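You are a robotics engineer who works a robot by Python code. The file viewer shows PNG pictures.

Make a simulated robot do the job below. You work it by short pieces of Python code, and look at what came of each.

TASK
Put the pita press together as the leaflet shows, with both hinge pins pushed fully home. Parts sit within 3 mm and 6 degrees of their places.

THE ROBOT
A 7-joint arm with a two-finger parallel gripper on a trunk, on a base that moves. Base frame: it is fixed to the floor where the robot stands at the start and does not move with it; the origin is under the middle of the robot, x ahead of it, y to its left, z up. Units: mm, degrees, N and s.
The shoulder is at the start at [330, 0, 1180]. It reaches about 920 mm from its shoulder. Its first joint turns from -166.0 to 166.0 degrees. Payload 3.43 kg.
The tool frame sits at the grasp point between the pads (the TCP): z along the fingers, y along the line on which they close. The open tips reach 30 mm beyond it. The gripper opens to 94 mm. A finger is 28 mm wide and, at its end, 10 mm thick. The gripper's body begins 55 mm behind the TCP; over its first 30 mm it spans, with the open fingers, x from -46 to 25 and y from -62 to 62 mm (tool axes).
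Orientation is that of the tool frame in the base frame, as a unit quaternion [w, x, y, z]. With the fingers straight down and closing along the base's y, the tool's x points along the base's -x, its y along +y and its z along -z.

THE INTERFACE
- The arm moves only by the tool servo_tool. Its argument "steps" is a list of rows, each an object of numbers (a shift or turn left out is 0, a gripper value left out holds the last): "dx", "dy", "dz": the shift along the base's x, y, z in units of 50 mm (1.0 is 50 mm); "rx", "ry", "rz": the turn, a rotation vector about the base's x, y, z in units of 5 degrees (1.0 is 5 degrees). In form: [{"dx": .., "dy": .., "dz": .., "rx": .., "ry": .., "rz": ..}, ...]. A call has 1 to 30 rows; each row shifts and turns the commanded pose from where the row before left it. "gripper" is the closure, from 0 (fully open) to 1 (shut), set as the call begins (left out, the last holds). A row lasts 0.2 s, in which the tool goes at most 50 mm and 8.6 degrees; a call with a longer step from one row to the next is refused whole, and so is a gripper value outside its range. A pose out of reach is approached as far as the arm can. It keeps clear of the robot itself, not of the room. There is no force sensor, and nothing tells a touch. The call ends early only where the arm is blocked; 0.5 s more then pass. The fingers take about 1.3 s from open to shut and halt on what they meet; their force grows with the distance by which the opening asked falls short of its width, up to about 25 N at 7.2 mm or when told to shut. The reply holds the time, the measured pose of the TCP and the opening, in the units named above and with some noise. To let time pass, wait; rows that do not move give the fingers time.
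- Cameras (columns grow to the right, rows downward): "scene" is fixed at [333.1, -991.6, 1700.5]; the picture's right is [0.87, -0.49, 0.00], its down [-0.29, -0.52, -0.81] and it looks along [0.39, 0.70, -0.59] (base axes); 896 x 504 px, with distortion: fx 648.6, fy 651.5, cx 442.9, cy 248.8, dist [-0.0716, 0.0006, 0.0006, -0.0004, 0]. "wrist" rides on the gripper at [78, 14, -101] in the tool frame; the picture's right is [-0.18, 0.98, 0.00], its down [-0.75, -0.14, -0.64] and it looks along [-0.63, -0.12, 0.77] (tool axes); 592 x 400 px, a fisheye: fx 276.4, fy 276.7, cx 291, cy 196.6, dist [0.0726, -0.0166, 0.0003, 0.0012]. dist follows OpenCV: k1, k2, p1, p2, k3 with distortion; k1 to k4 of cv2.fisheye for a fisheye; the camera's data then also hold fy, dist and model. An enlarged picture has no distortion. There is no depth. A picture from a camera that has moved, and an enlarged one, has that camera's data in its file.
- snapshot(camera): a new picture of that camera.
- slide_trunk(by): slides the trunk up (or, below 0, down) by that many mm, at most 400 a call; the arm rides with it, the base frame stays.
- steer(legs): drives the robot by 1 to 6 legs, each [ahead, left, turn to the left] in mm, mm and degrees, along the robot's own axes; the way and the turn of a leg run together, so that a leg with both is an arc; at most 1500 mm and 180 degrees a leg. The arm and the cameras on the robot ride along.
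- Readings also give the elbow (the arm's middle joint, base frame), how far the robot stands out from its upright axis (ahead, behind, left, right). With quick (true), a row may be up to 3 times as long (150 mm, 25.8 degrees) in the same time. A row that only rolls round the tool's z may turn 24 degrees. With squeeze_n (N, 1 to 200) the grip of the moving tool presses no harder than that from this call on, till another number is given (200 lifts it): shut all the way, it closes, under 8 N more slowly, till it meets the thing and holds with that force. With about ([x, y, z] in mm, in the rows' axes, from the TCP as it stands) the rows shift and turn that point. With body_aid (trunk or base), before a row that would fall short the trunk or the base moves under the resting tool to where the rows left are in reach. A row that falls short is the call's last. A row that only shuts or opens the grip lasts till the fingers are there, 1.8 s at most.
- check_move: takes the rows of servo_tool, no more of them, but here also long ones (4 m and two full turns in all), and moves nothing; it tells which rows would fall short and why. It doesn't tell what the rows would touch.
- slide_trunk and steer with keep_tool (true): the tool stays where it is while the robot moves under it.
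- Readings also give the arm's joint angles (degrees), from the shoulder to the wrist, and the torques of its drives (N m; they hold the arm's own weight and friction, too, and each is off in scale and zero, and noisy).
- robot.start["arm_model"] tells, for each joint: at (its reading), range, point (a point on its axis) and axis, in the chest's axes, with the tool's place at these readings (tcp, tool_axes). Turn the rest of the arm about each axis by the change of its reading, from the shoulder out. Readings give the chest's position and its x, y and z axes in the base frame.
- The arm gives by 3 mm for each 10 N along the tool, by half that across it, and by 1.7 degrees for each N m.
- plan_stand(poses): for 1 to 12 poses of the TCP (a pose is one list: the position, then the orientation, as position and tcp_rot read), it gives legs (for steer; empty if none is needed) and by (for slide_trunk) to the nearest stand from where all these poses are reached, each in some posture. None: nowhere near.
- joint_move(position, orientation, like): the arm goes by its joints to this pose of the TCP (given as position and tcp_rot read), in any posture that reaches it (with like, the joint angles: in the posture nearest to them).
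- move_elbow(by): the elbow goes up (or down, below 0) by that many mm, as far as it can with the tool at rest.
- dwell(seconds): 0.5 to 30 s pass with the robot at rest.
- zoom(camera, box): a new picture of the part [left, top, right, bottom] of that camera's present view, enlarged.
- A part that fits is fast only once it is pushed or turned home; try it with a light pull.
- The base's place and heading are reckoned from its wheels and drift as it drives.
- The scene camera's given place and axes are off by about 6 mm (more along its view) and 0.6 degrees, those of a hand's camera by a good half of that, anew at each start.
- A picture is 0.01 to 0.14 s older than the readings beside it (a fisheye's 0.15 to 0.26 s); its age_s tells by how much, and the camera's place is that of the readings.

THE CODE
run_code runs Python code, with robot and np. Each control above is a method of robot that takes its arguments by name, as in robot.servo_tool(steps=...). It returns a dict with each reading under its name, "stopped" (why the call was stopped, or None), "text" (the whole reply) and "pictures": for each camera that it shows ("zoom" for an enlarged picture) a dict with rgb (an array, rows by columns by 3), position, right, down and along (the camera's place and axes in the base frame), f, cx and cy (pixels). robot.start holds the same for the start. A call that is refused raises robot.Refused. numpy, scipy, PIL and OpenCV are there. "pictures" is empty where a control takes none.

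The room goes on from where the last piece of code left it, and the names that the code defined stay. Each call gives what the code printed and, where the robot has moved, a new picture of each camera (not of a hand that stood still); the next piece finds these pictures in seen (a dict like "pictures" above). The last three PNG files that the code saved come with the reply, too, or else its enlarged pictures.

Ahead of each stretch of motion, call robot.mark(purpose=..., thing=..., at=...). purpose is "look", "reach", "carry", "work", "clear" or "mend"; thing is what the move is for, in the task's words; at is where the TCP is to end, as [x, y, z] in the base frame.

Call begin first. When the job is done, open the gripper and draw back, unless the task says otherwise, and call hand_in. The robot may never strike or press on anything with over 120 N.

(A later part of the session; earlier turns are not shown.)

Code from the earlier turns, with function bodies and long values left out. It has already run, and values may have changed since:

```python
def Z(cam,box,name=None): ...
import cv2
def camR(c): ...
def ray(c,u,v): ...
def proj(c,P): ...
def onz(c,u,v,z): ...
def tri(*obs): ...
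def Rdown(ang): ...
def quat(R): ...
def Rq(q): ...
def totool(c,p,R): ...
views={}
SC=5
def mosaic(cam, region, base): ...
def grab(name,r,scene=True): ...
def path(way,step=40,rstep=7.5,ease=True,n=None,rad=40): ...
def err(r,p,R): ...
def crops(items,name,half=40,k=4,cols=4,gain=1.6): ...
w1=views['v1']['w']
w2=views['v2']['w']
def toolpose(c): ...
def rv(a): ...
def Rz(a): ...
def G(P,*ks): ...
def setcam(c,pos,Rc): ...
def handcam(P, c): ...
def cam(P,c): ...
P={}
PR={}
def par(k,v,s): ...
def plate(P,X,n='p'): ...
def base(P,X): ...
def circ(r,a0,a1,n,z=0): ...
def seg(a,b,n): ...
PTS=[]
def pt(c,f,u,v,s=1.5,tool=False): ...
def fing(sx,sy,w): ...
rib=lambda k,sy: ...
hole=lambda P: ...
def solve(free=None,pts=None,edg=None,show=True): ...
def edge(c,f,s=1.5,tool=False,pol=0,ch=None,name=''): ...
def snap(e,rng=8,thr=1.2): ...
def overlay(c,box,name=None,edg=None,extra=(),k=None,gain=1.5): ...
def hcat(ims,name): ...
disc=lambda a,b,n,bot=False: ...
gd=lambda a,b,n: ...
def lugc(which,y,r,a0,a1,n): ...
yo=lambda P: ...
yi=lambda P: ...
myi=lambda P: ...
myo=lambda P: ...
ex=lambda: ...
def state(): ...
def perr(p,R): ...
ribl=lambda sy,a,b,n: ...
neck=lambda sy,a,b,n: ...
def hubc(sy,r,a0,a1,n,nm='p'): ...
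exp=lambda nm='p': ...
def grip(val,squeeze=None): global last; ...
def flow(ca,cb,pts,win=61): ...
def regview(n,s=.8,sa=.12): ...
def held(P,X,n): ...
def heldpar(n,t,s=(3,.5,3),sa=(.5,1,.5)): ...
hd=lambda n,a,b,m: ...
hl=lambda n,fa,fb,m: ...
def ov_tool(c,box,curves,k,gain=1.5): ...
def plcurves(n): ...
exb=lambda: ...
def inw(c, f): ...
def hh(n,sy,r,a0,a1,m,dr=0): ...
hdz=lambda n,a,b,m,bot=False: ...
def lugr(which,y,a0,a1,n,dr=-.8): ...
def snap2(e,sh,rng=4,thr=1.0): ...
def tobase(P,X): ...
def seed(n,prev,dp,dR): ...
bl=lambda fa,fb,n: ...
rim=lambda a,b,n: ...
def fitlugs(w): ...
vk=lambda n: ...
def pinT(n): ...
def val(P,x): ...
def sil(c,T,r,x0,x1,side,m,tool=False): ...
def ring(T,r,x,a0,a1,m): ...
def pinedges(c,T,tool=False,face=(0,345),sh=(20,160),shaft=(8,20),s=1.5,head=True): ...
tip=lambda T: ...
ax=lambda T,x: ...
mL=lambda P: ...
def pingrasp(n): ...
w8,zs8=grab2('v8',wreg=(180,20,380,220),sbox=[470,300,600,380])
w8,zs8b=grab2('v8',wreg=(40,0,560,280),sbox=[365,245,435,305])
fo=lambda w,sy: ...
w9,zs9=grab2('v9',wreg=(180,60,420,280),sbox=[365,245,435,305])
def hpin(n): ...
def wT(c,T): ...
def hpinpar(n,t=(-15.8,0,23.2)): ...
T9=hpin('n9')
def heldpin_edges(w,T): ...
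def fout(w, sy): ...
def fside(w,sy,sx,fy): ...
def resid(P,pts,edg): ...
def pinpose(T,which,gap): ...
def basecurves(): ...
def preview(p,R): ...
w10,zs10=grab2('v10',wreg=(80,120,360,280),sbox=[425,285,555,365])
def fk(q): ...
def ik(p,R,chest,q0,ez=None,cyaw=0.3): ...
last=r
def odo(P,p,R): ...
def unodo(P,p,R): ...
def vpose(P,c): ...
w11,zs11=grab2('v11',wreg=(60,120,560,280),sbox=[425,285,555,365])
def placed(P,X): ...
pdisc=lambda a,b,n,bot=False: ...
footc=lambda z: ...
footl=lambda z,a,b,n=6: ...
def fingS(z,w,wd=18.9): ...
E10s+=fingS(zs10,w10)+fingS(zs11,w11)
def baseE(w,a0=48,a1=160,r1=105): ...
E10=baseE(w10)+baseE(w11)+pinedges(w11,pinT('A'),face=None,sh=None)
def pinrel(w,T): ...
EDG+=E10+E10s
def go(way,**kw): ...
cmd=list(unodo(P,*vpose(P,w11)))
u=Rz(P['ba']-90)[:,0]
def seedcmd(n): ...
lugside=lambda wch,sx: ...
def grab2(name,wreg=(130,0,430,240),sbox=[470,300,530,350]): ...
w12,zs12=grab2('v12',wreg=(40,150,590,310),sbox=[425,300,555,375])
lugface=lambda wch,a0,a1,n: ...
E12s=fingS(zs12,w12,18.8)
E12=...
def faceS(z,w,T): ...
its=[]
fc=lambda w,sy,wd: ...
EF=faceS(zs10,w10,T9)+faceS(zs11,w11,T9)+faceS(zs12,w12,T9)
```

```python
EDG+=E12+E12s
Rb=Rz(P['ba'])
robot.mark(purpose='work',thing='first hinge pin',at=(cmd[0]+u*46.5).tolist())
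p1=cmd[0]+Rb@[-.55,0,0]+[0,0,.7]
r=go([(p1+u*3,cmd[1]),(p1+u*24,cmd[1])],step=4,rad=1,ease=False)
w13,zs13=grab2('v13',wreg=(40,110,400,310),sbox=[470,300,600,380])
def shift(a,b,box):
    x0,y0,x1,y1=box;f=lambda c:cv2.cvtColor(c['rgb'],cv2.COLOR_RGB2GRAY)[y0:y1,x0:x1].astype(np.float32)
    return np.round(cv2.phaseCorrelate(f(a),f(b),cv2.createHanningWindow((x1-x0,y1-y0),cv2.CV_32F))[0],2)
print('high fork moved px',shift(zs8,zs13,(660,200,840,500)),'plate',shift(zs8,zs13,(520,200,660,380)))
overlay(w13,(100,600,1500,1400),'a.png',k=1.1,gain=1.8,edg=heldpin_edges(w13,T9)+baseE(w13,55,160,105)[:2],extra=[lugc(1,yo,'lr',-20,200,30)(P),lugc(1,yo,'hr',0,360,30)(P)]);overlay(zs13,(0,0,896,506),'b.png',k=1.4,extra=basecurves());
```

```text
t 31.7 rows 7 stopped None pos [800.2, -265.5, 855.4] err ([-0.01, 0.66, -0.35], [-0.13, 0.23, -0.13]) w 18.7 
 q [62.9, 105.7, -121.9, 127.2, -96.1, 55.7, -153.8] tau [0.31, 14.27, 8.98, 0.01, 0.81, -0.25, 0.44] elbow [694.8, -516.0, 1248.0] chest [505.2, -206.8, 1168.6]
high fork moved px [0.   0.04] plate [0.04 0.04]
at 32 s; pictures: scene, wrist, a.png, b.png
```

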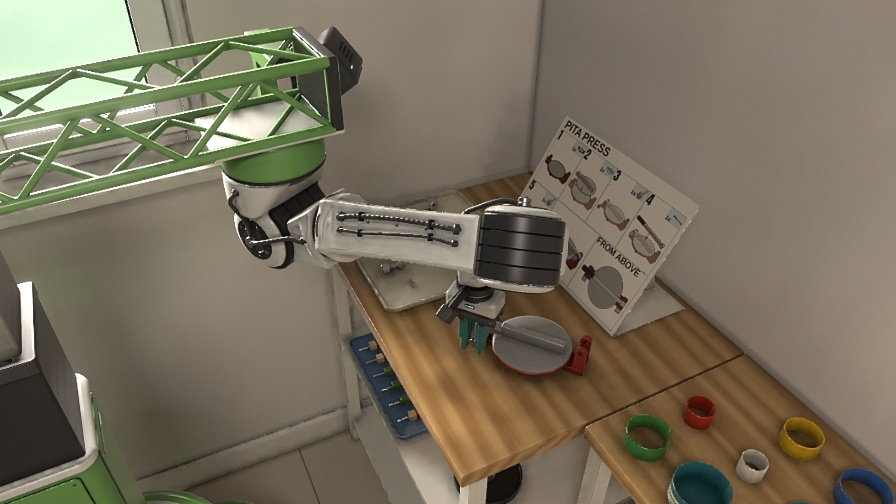

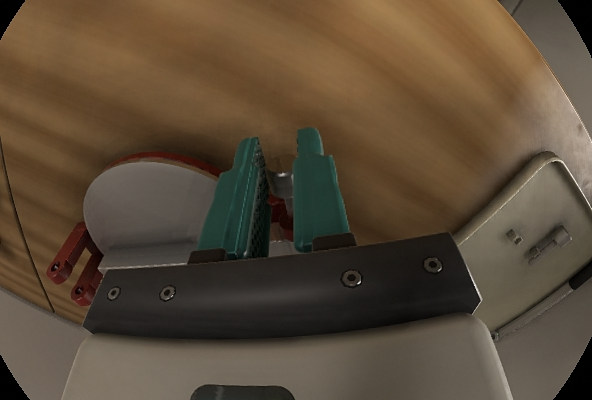

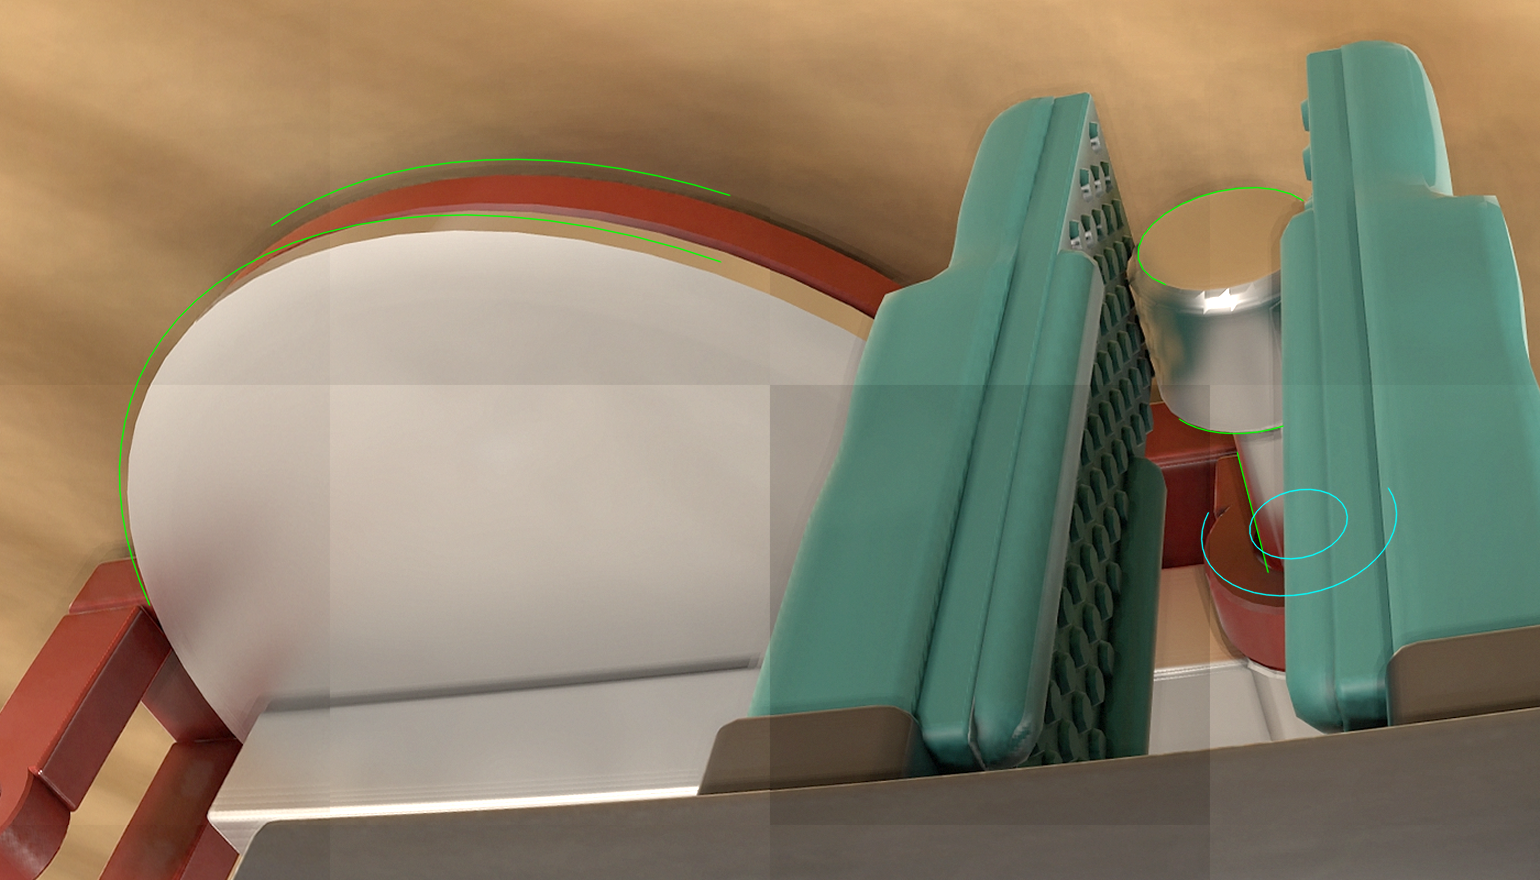

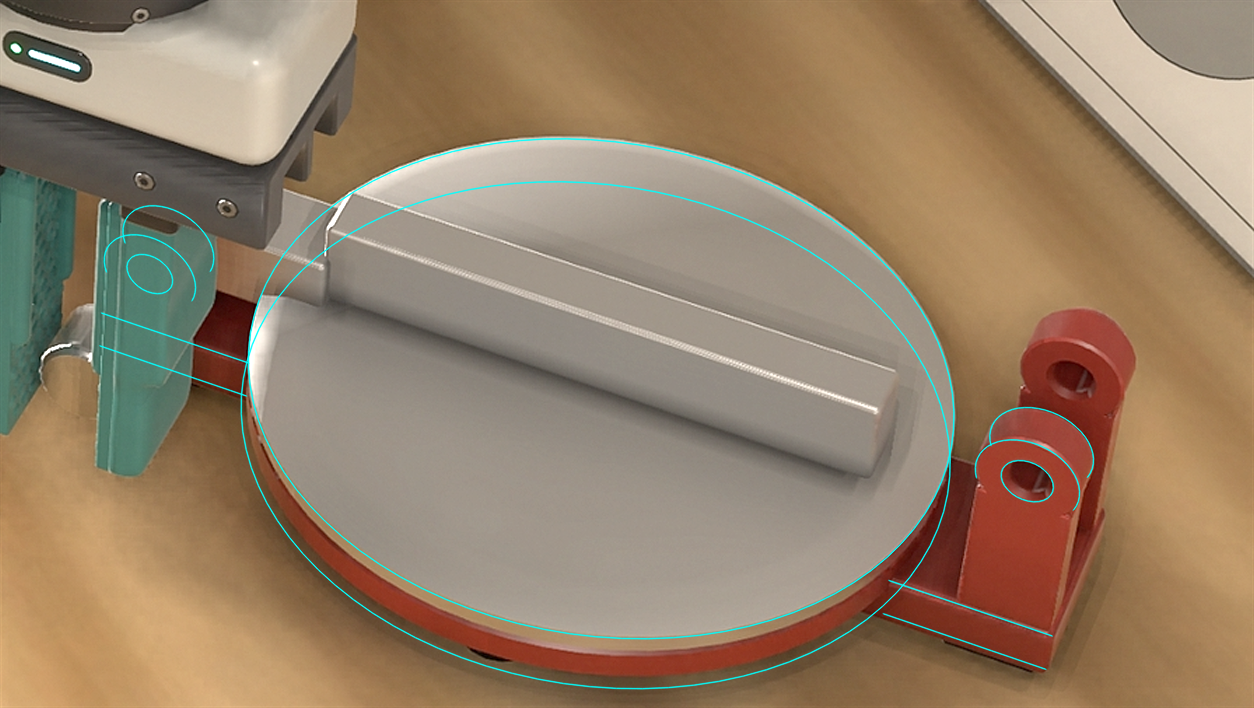

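```python
def fitview(n,E,shs=None,rngs=(12,6,3),extra=[]):
    for it,rg in enumerate(rngs):
        for e in E:snap(e,rg,1.0)
        solve(free=vk(n)+extra,pts=[p for p in PTS if p[0] is views[n]['w'] or p[0] is views[n].get('z')] or PTS[:1],edg=E,show=False)
E13=baseE(w13,45,160,105)[:2]+[edge(w13,lugc(2,yo,'hr',0,345,16))]
for e in E13:snap2(e,(4,13),6)
solve(free=vk('v13'),pts=PTS[:1],edg=E13,show=False)
E13+=fingS(zs13,w13,18.8)[::2]+[edge(w13,lugr(1,yo,100,180,8))]
fitview('v13',E13,rngs=(4,3));print(pinrel(w13,T9),G(P,'L1','yo','H1'))
hcat([overlay(w13,(100,700,1400,1500),k=.9,gain=1.8,edg=E13),overlay(zs13,(0,180,200,380),k=2.5,edg=E13)],'a.png')
```

```text
(array([95.57, 44.39, 10.81]), array([95.25,  2.75, 10.46])) [96.16 20.9  11.23]
at 32 s; pictures: a.png
```

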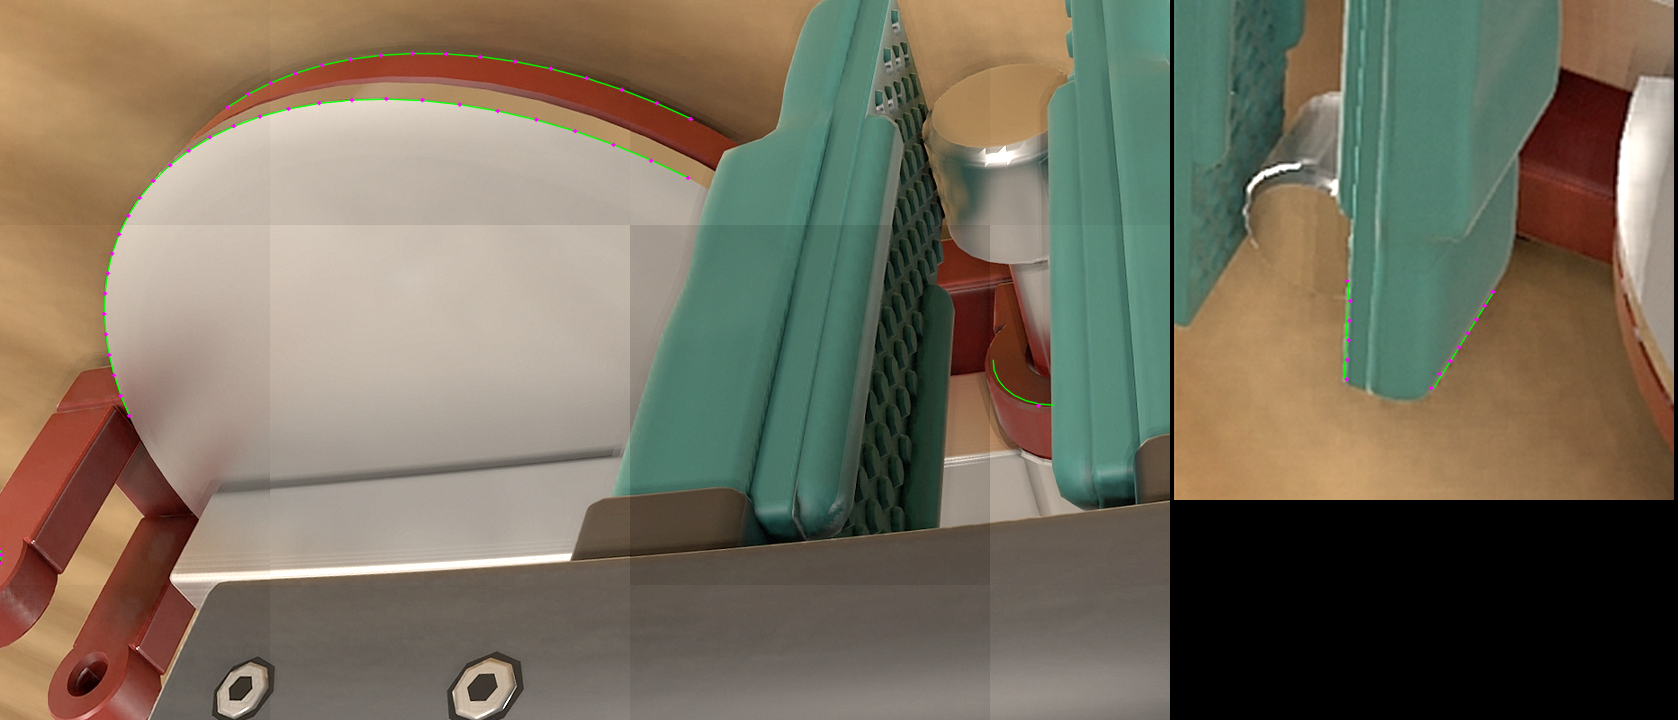

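```python
tau13=last['joint torques']
r=go([(cmd[0]+u*24.3+Rb@[.4,0,0]+[0,0,.2],cmd[1])],n=7)
w14,zs14=grab2('v14',wreg=(40,70,400,310),sbox=[470,300,600,380])
print('high fork moved px',shift(zs8,zs14,(660,200,840,500)),'plate',shift(zs8,zs14,(520,200,660,380)))
overlay(w14,(1050,700,1450,1300),'a.png',k=2,gain=2.2,edg=heldpin_edges(w14,T9),extra=[]);overlay(zs14,(0,0,896,506),'b.png',k=1.4,extra=basecurves()[:1]);
```

```text
t 33.3 rows 7 stopped None pos [816.2, -254.1, 856.9] err ([-3.71, -2.17, 0.95], [-0.2, 0.45, 0.09]) w 18.7 
 q [59.9, 104.9, -121.0, 124.5, -94.4, 56.7, -154.0] tau [-3.55, 12.67, 11.65, -1.56, 0.52, -2.14, 0.35] elbow [713.9, -503.1, 1244.0] chest [504.8, -207.2, 1168.8]
high fork moved px [-0.03  0.02] plate [-0.01 -0.01]
at 33 s; pictures: scene, wrist, a.png, b.png
```

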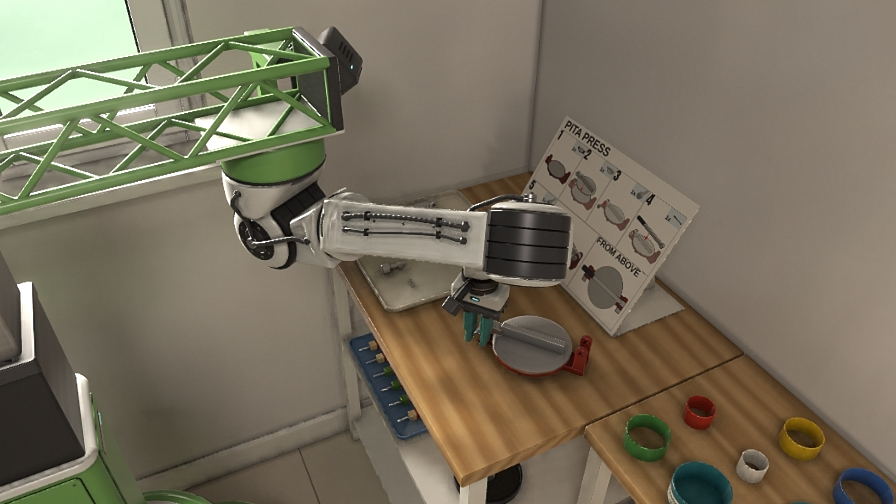

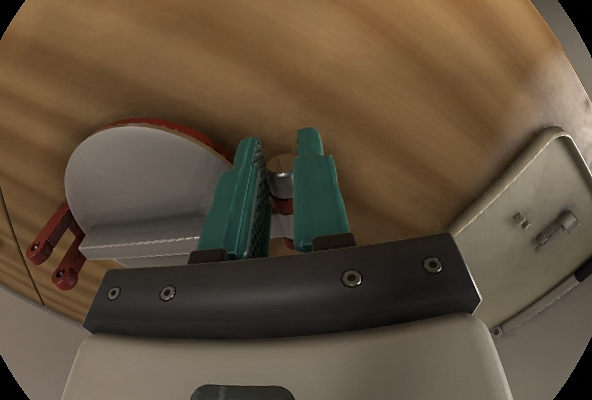

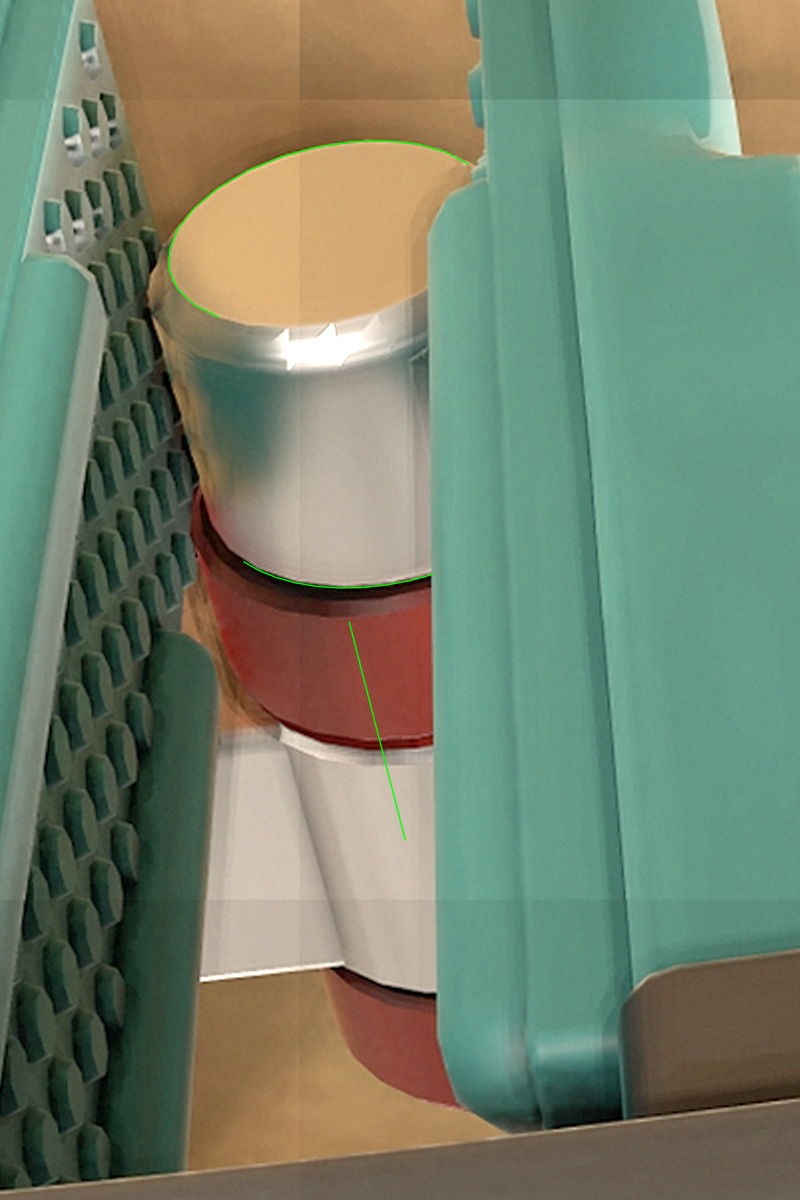

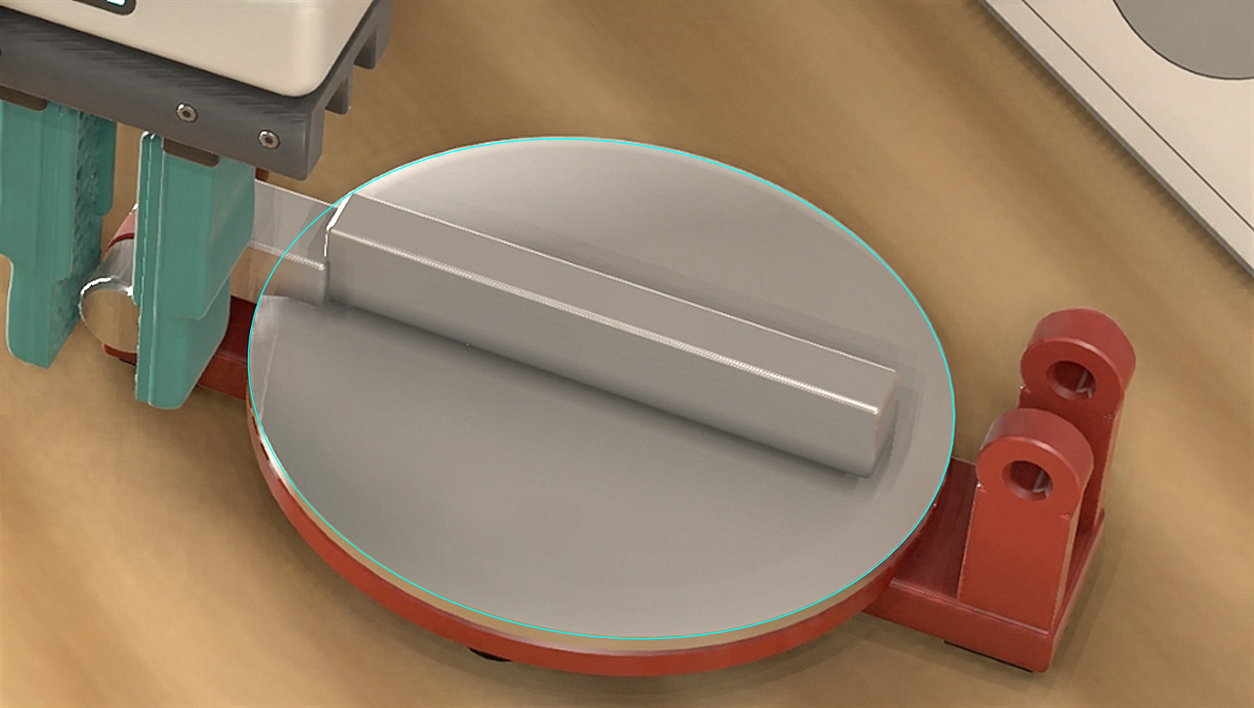

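```python
def force(r,tau0):
    q=np.array(r['joint angles']);p,R,pts=fk(q);p=p+R@[-8,0,23];J=[]
    for i in range(7):
        dq=np.zeros(7);dq[i]=.01;p2,R2,_=fk(q+dq);J.append((p2+R2@[-8,0,23]-p)/np.radians(.01)/1000)
    return np.linalg.lstsq(np.array(J),np.array(r['joint torques'])-tau0,rcond=None)[0]
F=force(last,tau13);print('F',F,F@u)
def rebase(n):
    for k in vk(n):P[k]=PR[k][0]
rebase('v14')
E14=baseE(w14,35,160,105)[:2]
fitview('v14',E14,rngs=(14,8,4))
E14+=fingS(zs14,w14,18.8)+faceS(zs14,w14,T9)[1:]+[edge(w14,lugr(1,yo,95,150,8)),edge(w14,lugr(1,lambda P:P['yi']+.8,95,150,8,0))]
fitview('v14',E14,rngs=(4,3));print(pinrel(w14,T9),G(P,'L1','yo','H1'))
hcat([overlay(w14,(1100,900,1300,1150),k=4,gain=2,edg=E14),overlay(zs14,(0,130,200,330),k=4,edg=E14)],'a.png')
```

```text
F [ 7.68  8.   -4.93] 10.871559764066593
(array([96.41, 21.59, 11.34]), array([ 96.42, -20.05,  10.91])) [96.16 20.9  11.23]
at 33 s; pictures: a.png
```

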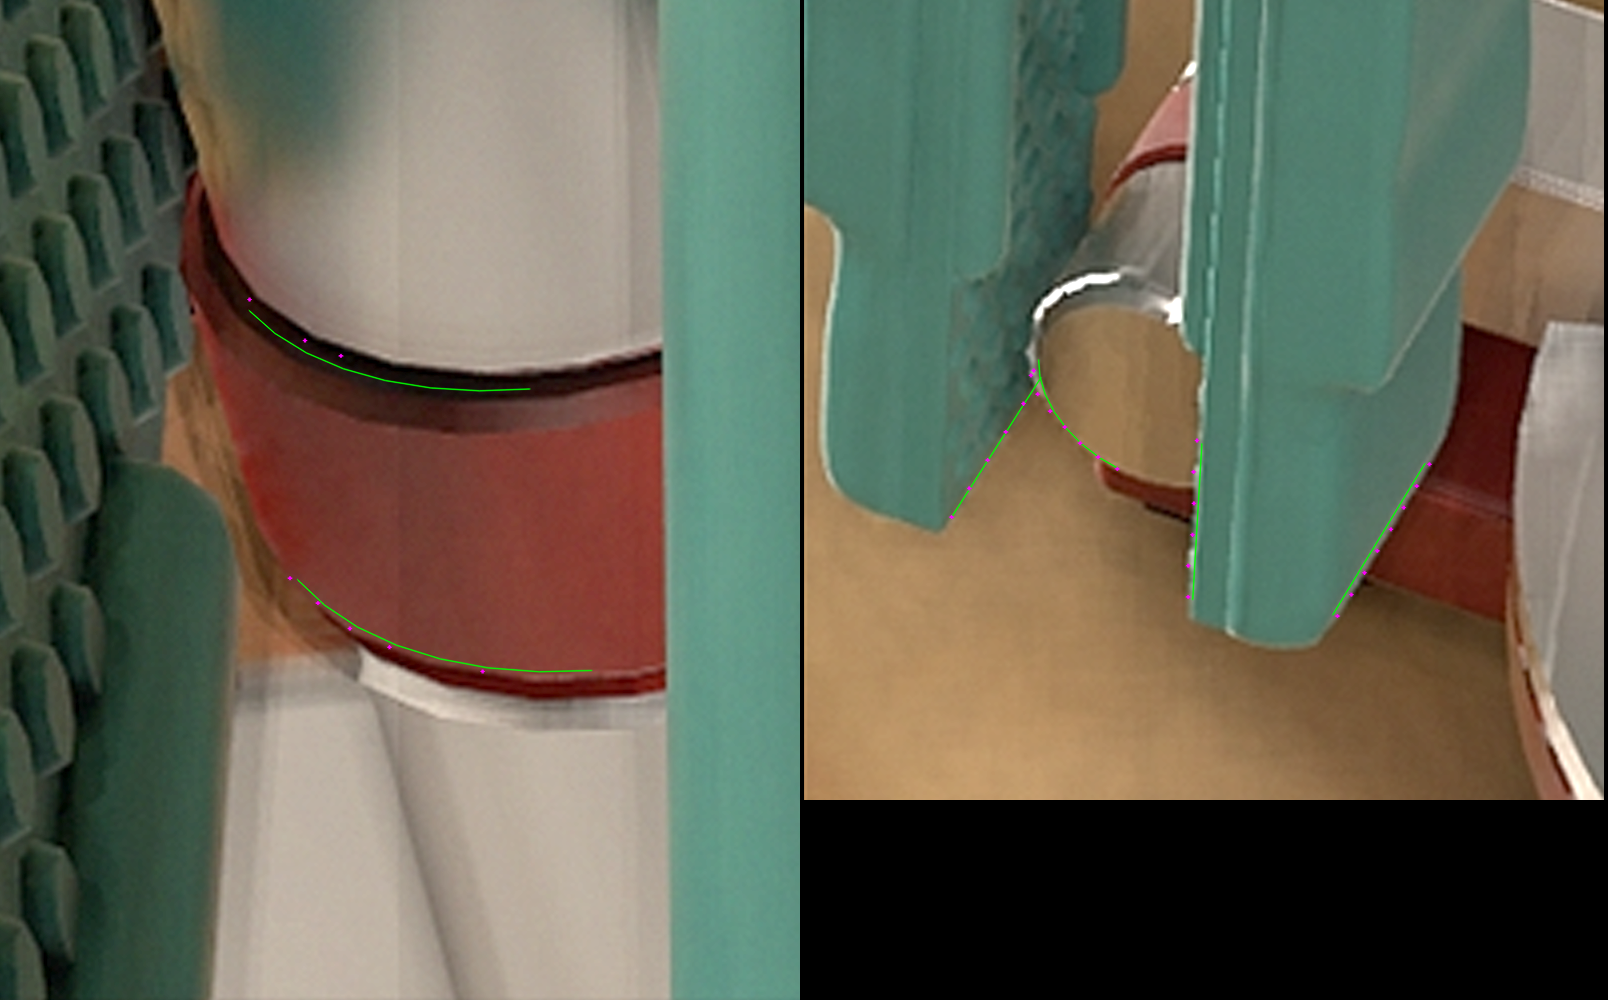

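```python
r=go([(cmd[0]+u*1.6,cmd[1])],n=2)
F=force(last,tau13);print('F',F,F@u)
w15,zs15=grab2('v15',wreg=(40,70,400,310),sbox=[470,300,600,380]);rebase('v15')
print('high fork moved px',shift(zs8,zs15,(660,200,840,500)),'plate',shift(zs8,zs15,(520,200,660,380)))
print('lug in wrist',shift(w14,w15,(1170,1020,1260,1130)),'head',shift(w14,w15,(1130,760,1260,900)))
hcat([overlay(w,(1100,900,1300,1150),k=4,gain=2,edg=[]) for w in(w14,w15)],'a.png')
```

```text
t 33.8 rows 2 stopped None pos [818.5, -253.2, 855.2] err ([-2.72, -2.19, -0.75], [-0.2, 0.45, -0.02]) w 18.7 
 q [59.8, 104.8, -121.0, 124.2, -94.3, 56.7, -154.0] tau [-2.8, 14.34, 12.37, -1.43, 0.49, -1.97, 0.33] elbow [714.3, -501.4, 1247.4] chest [504.9, -206.9, 1168.7]
F [7.09 6.02 0.79] 9.253515286289138
high fork moved px [-0.51  0.05] plate [-0.33 -0.21]
lug in wrist [-0.06  0.29] head [0.46 0.04]
at 34 s; pictures: scene, wrist, a.png
```

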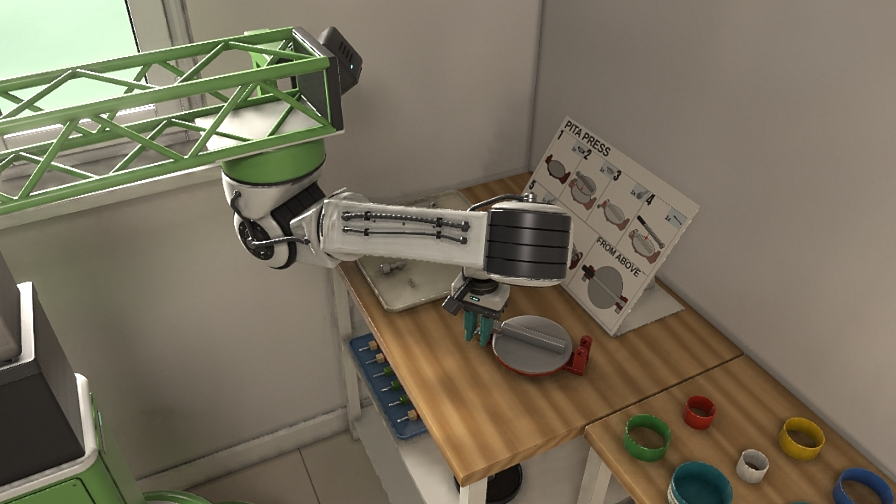

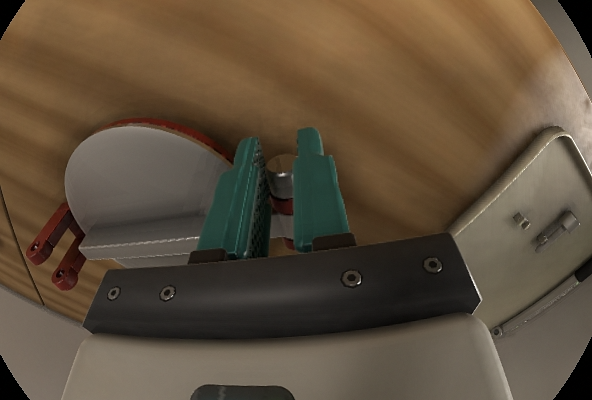

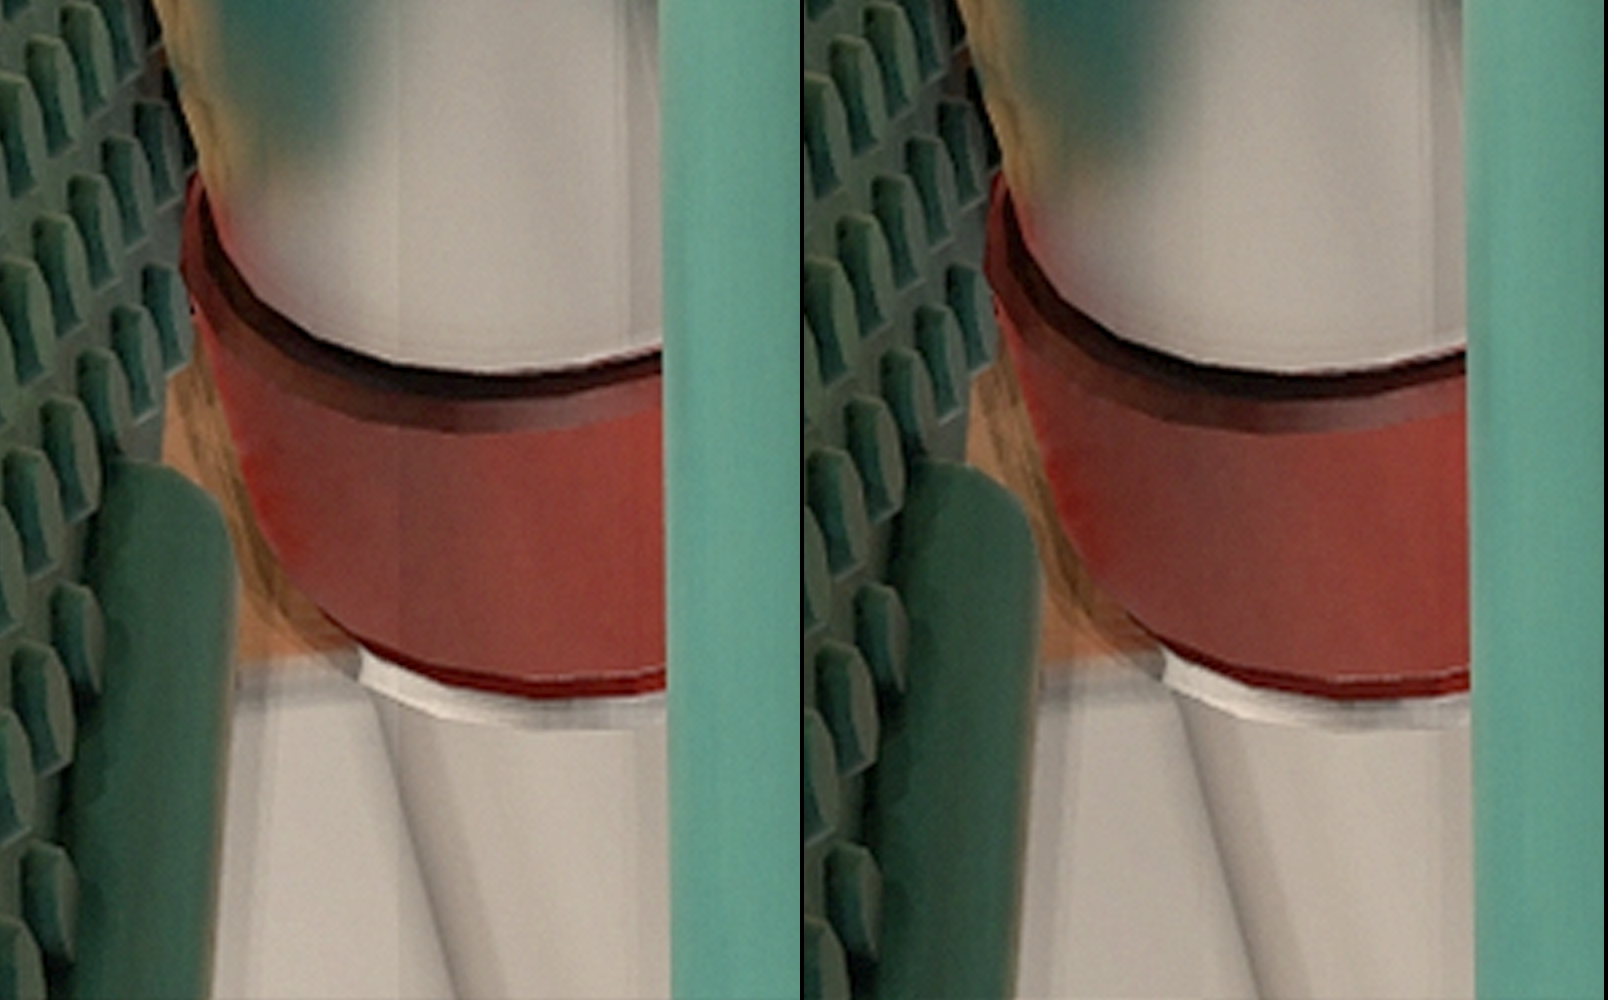

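```python
TA=pinT('A')
rg=lambda:[ring(TA,'nR',0,0,360,60)(P),ring(TA,'nr',0,0,360,30)(P)]
ims=[]
for c,k,h in((w2,6,65),(w12,7,55),(w1,9,43)):
    q=proj(cam(P,c),ax(TA,-3)(P))[0].astype(int);ims.append(overlay(c,(q[0]-h,q[1]-h,q[0]+h,q[1]+h),k=k*.72,edg=[],gain=1.8))
hcat(ims,'a.png')
zA2=Z('wrist',[520,195,592,267],'b.png')
```

```text
at 34 s; pictures: a.png, b.png
```

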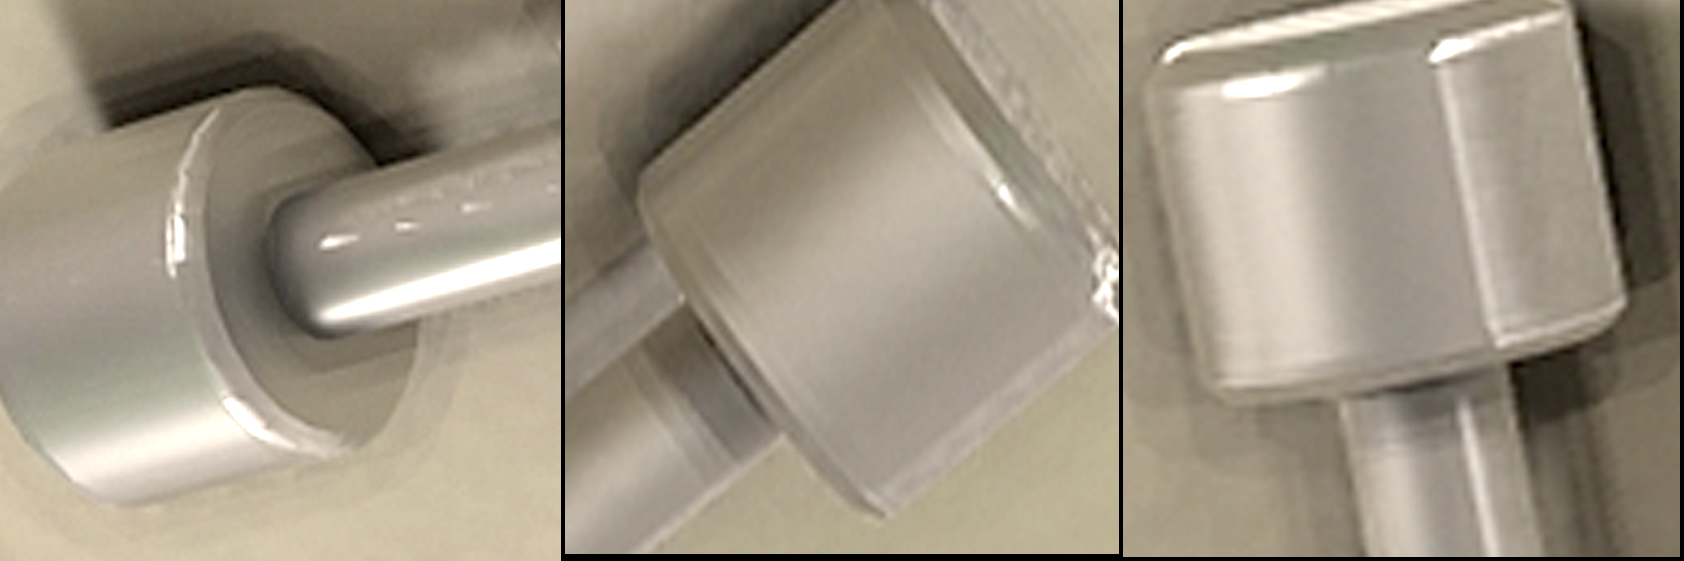

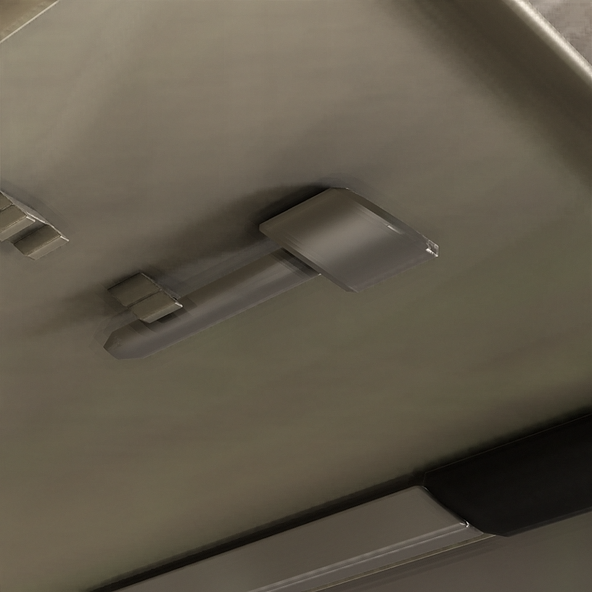

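```python
r=go([(cmd[0]-u*5.0,cmd[1])],n=3)
F=force(last,tau13);print('F',F,F@u)
w16,zs16=grab2('v16',wreg=(40,70,400,310),sbox=[470,300,600,380]);rebase('v16')
print('high fork moved px',shift(zs8,zs16,(660,200,840,500)),'plate',shift(zs8,zs16,(520,200,660,380)))
print('lug in wrist',shift(w15,w16,(1170,1020,1260,1130)),'head',shift(w15,w16,(1130,760,1260,900)))
hcat([overlay(w,(1100,900,1300,1150),k=3,gain=2,edg=[]) for w in(w15,w16)],'a.png')
```

```text
t 34.7 rows 3 stopped None pos [818.4, -252.8, 855.3] err ([1.28, 1.07, -0.65], [-0.06, 0.01, 0.09]) w 18.5 
 q [60.1, 104.9, -121.0, 124.6, -94.7, 56.4, -153.9] tau [-0.32, 14.29, 8.75, 1.14, 1.23, -0.28, 0.3] elbow [713.4, -505.1, 1245.0] chest [505.4, -206.6, 1168.5]
F [-2.06  0.9   1.6 ] -1.1747812000445281
high fork moved px [-1.    0.23] plate [-0.46 -0.57]
lug in wrist [ 1.76 -0.92] head [ 0.29 -0.63]
at 35 s; pictures: scene, wrist, a.png
```

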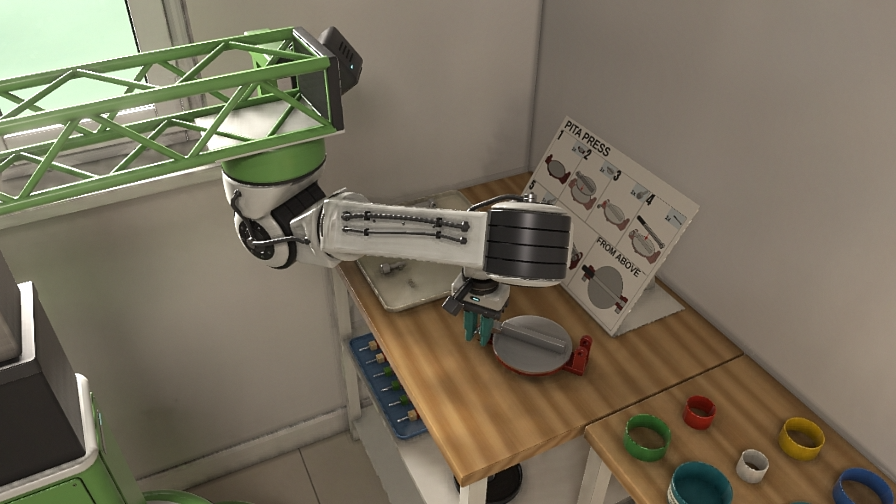

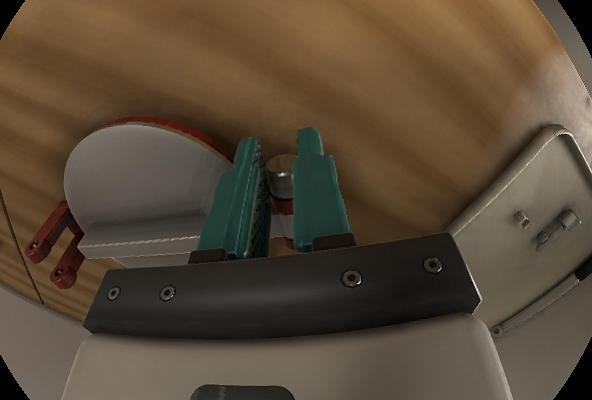

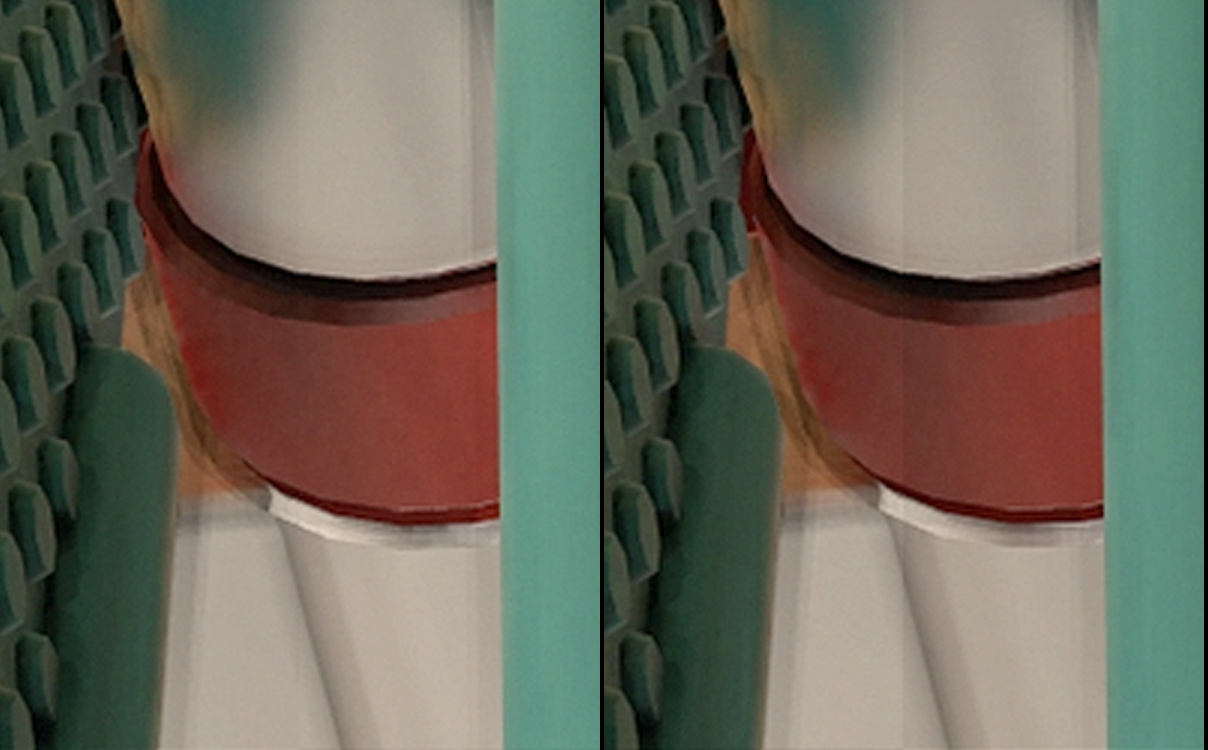

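```python
r=go([(cmd[0]-u*1.4,cmd[1])],n=2)
F=force(last,tau13);print('F',F,F@u)
w17,zs17=grab2('v17',wreg=(200,130,360,290),sbox=[470,300,600,380]);rebase('v17')
print('high fork moved px',shift(zs8,zs17,(660,200,840,500)),'plate',shift(zs8,zs17,(520,200,660,380)))
print('lug in wrist',shift(w16,w17,(1170,1020,1260,1130)),'head',shift(w16,w17,(1130,760,1260,900)))
hcat([overlay(w,(1100,900,1300,1150),k=3,gain=2,edg=[]) for w in(w16,w17)],'a.png')
```

```text
t 35.3 rows 2 stopped None pos [817.3, -253.4, 855.9] err ([1.32, 1.27, -0.05], [0.05, 0.05, 0.09]) w 18.5 
 q [60.3, 105.0, -121.1, 124.8, -94.8, 56.3, -153.9] tau [-0.84, 14.45, 9.26, 0.71, 1.2, -0.29, 0.29] elbow [712.7, -503.6, 1248.2] chest [505.2, -206.8, 1168.6]
F [-0.81  1.48  1.85] 0.1840731681411826
high fork moved px [-0.97  0.19] plate [-0.41 -0.59]
lug in wrist [2.51 7.66] head [0.5  0.19]
at 35 s; pictures: scene, wrist, a.png
```

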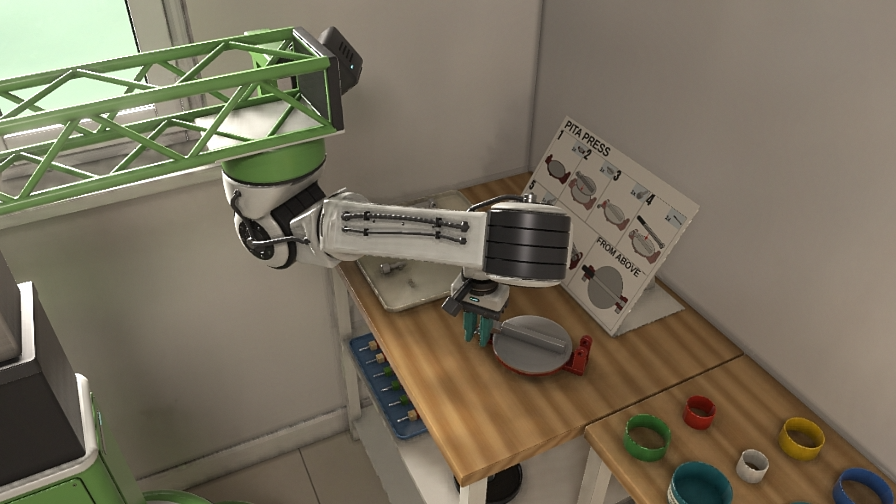

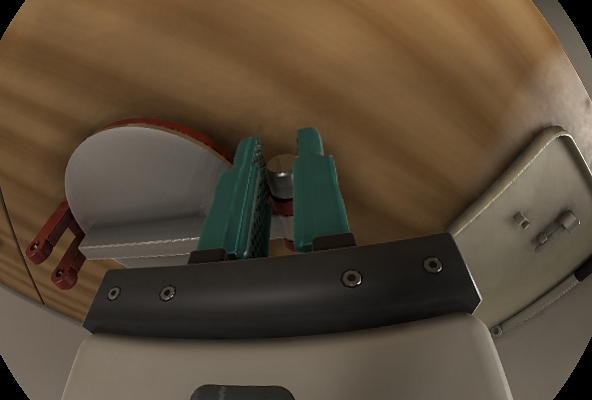

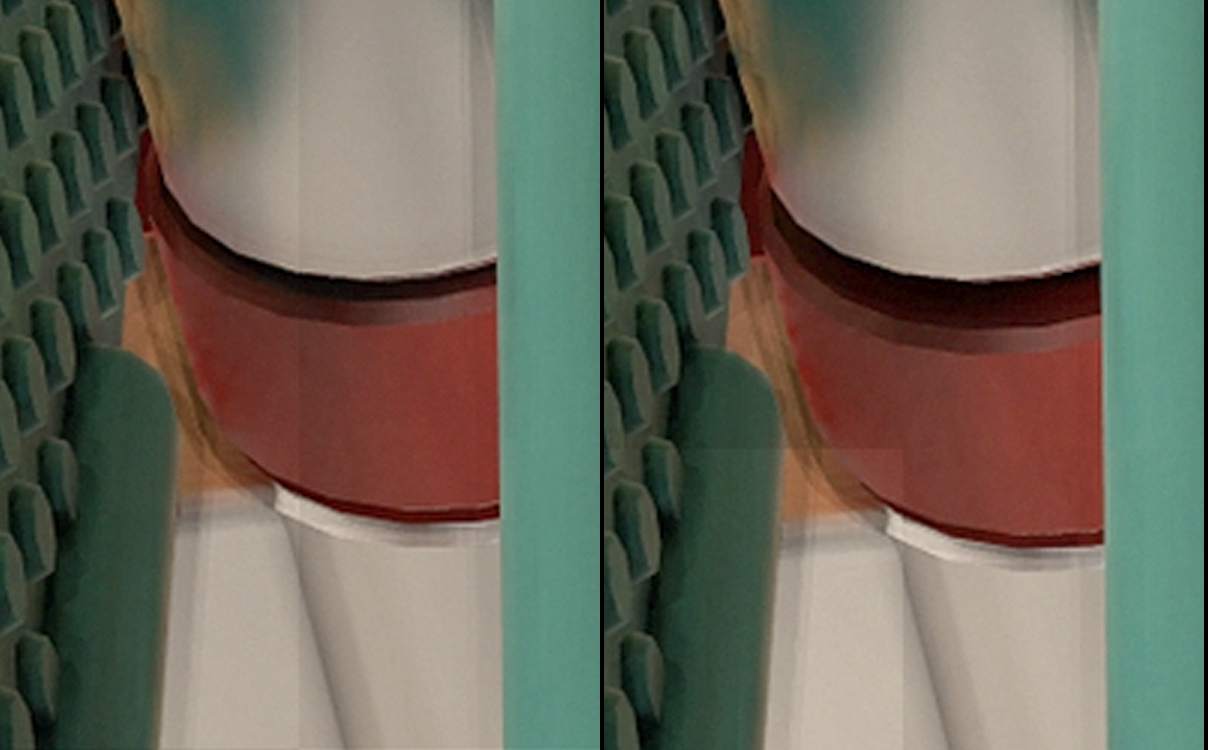

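```python
Pcal=dict(P)
robot.mark(purpose='reach',thing='first hinge pin, to pinch it home',at=base(P,[96,5,36])[0].tolist())
r=grip(0.73)
tq=base(P,[P['L1'],5.3,64])[0];tq,Rq_=unodo(P,tq,Rdown(P['ba']-.4))
r=go([(cmd[0]+[0,0,16],cmd[1])],n=2)
r=go([(cmd[0]+[0,0,14]+u*3,Rz(-12)@cmd[1]),(tq,Rq_)],gripper=0.13,step=20,rstep=8.4,rad=8)
w18,zs18=grab2('v18',wreg=(130,40,450,280),sbox=[470,300,600,380]);rebase('v18')
overlay(w18,(500,300,2000,1300),'a.png',k=1,gain=1.8,edg=[],extra=exb()[1:5]);overlay(zs18,(0,0,896,506),'b.png',k=1.4,extra=basecurves()[:1]);
```

```text
t 36.1 w 25.7 pos [817.3, -253.3, 855.6] None tau [-0.07, 14.34, 8.67, 0.23, 0.95, -0.24, 0.38]
t 36.9 rows 2 stopped None pos [816.4, -253.7, 872.2] err ([0.42, 0.97, 0.25], [0.05, 0.05, 0.09]) w 25.7 
 q [61.1, 106.8, -119.4, 125.7, -92.5, 56.8, -154.8] tau [-0.37, 14.12, 8.88, -0.44, 0.93, -0.11, 0.38] elbow [706.4, -506.2, 1259.1] chest [505.2, -206.8, 1168.6]
t 39.9 rows 13 stopped None pos [844.7, -233.4, 883.6] err ([0.92, 1.5, -1.01], [0.0, 0.26, -0.02]) w 81.4 
 q [57.2, 106.8, -117.0, 121.7, -88.6, 58.8, -65.0] tau [-0.54, 13.94, 9.23, -0.56, 0.89, -0.25, 0.38] elbow [727.2, -489.1, 1259.9] chest [505.2, -206.8, 1168.6]
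at 40 s; pictures: scene, wrist, a.png, b.png
```

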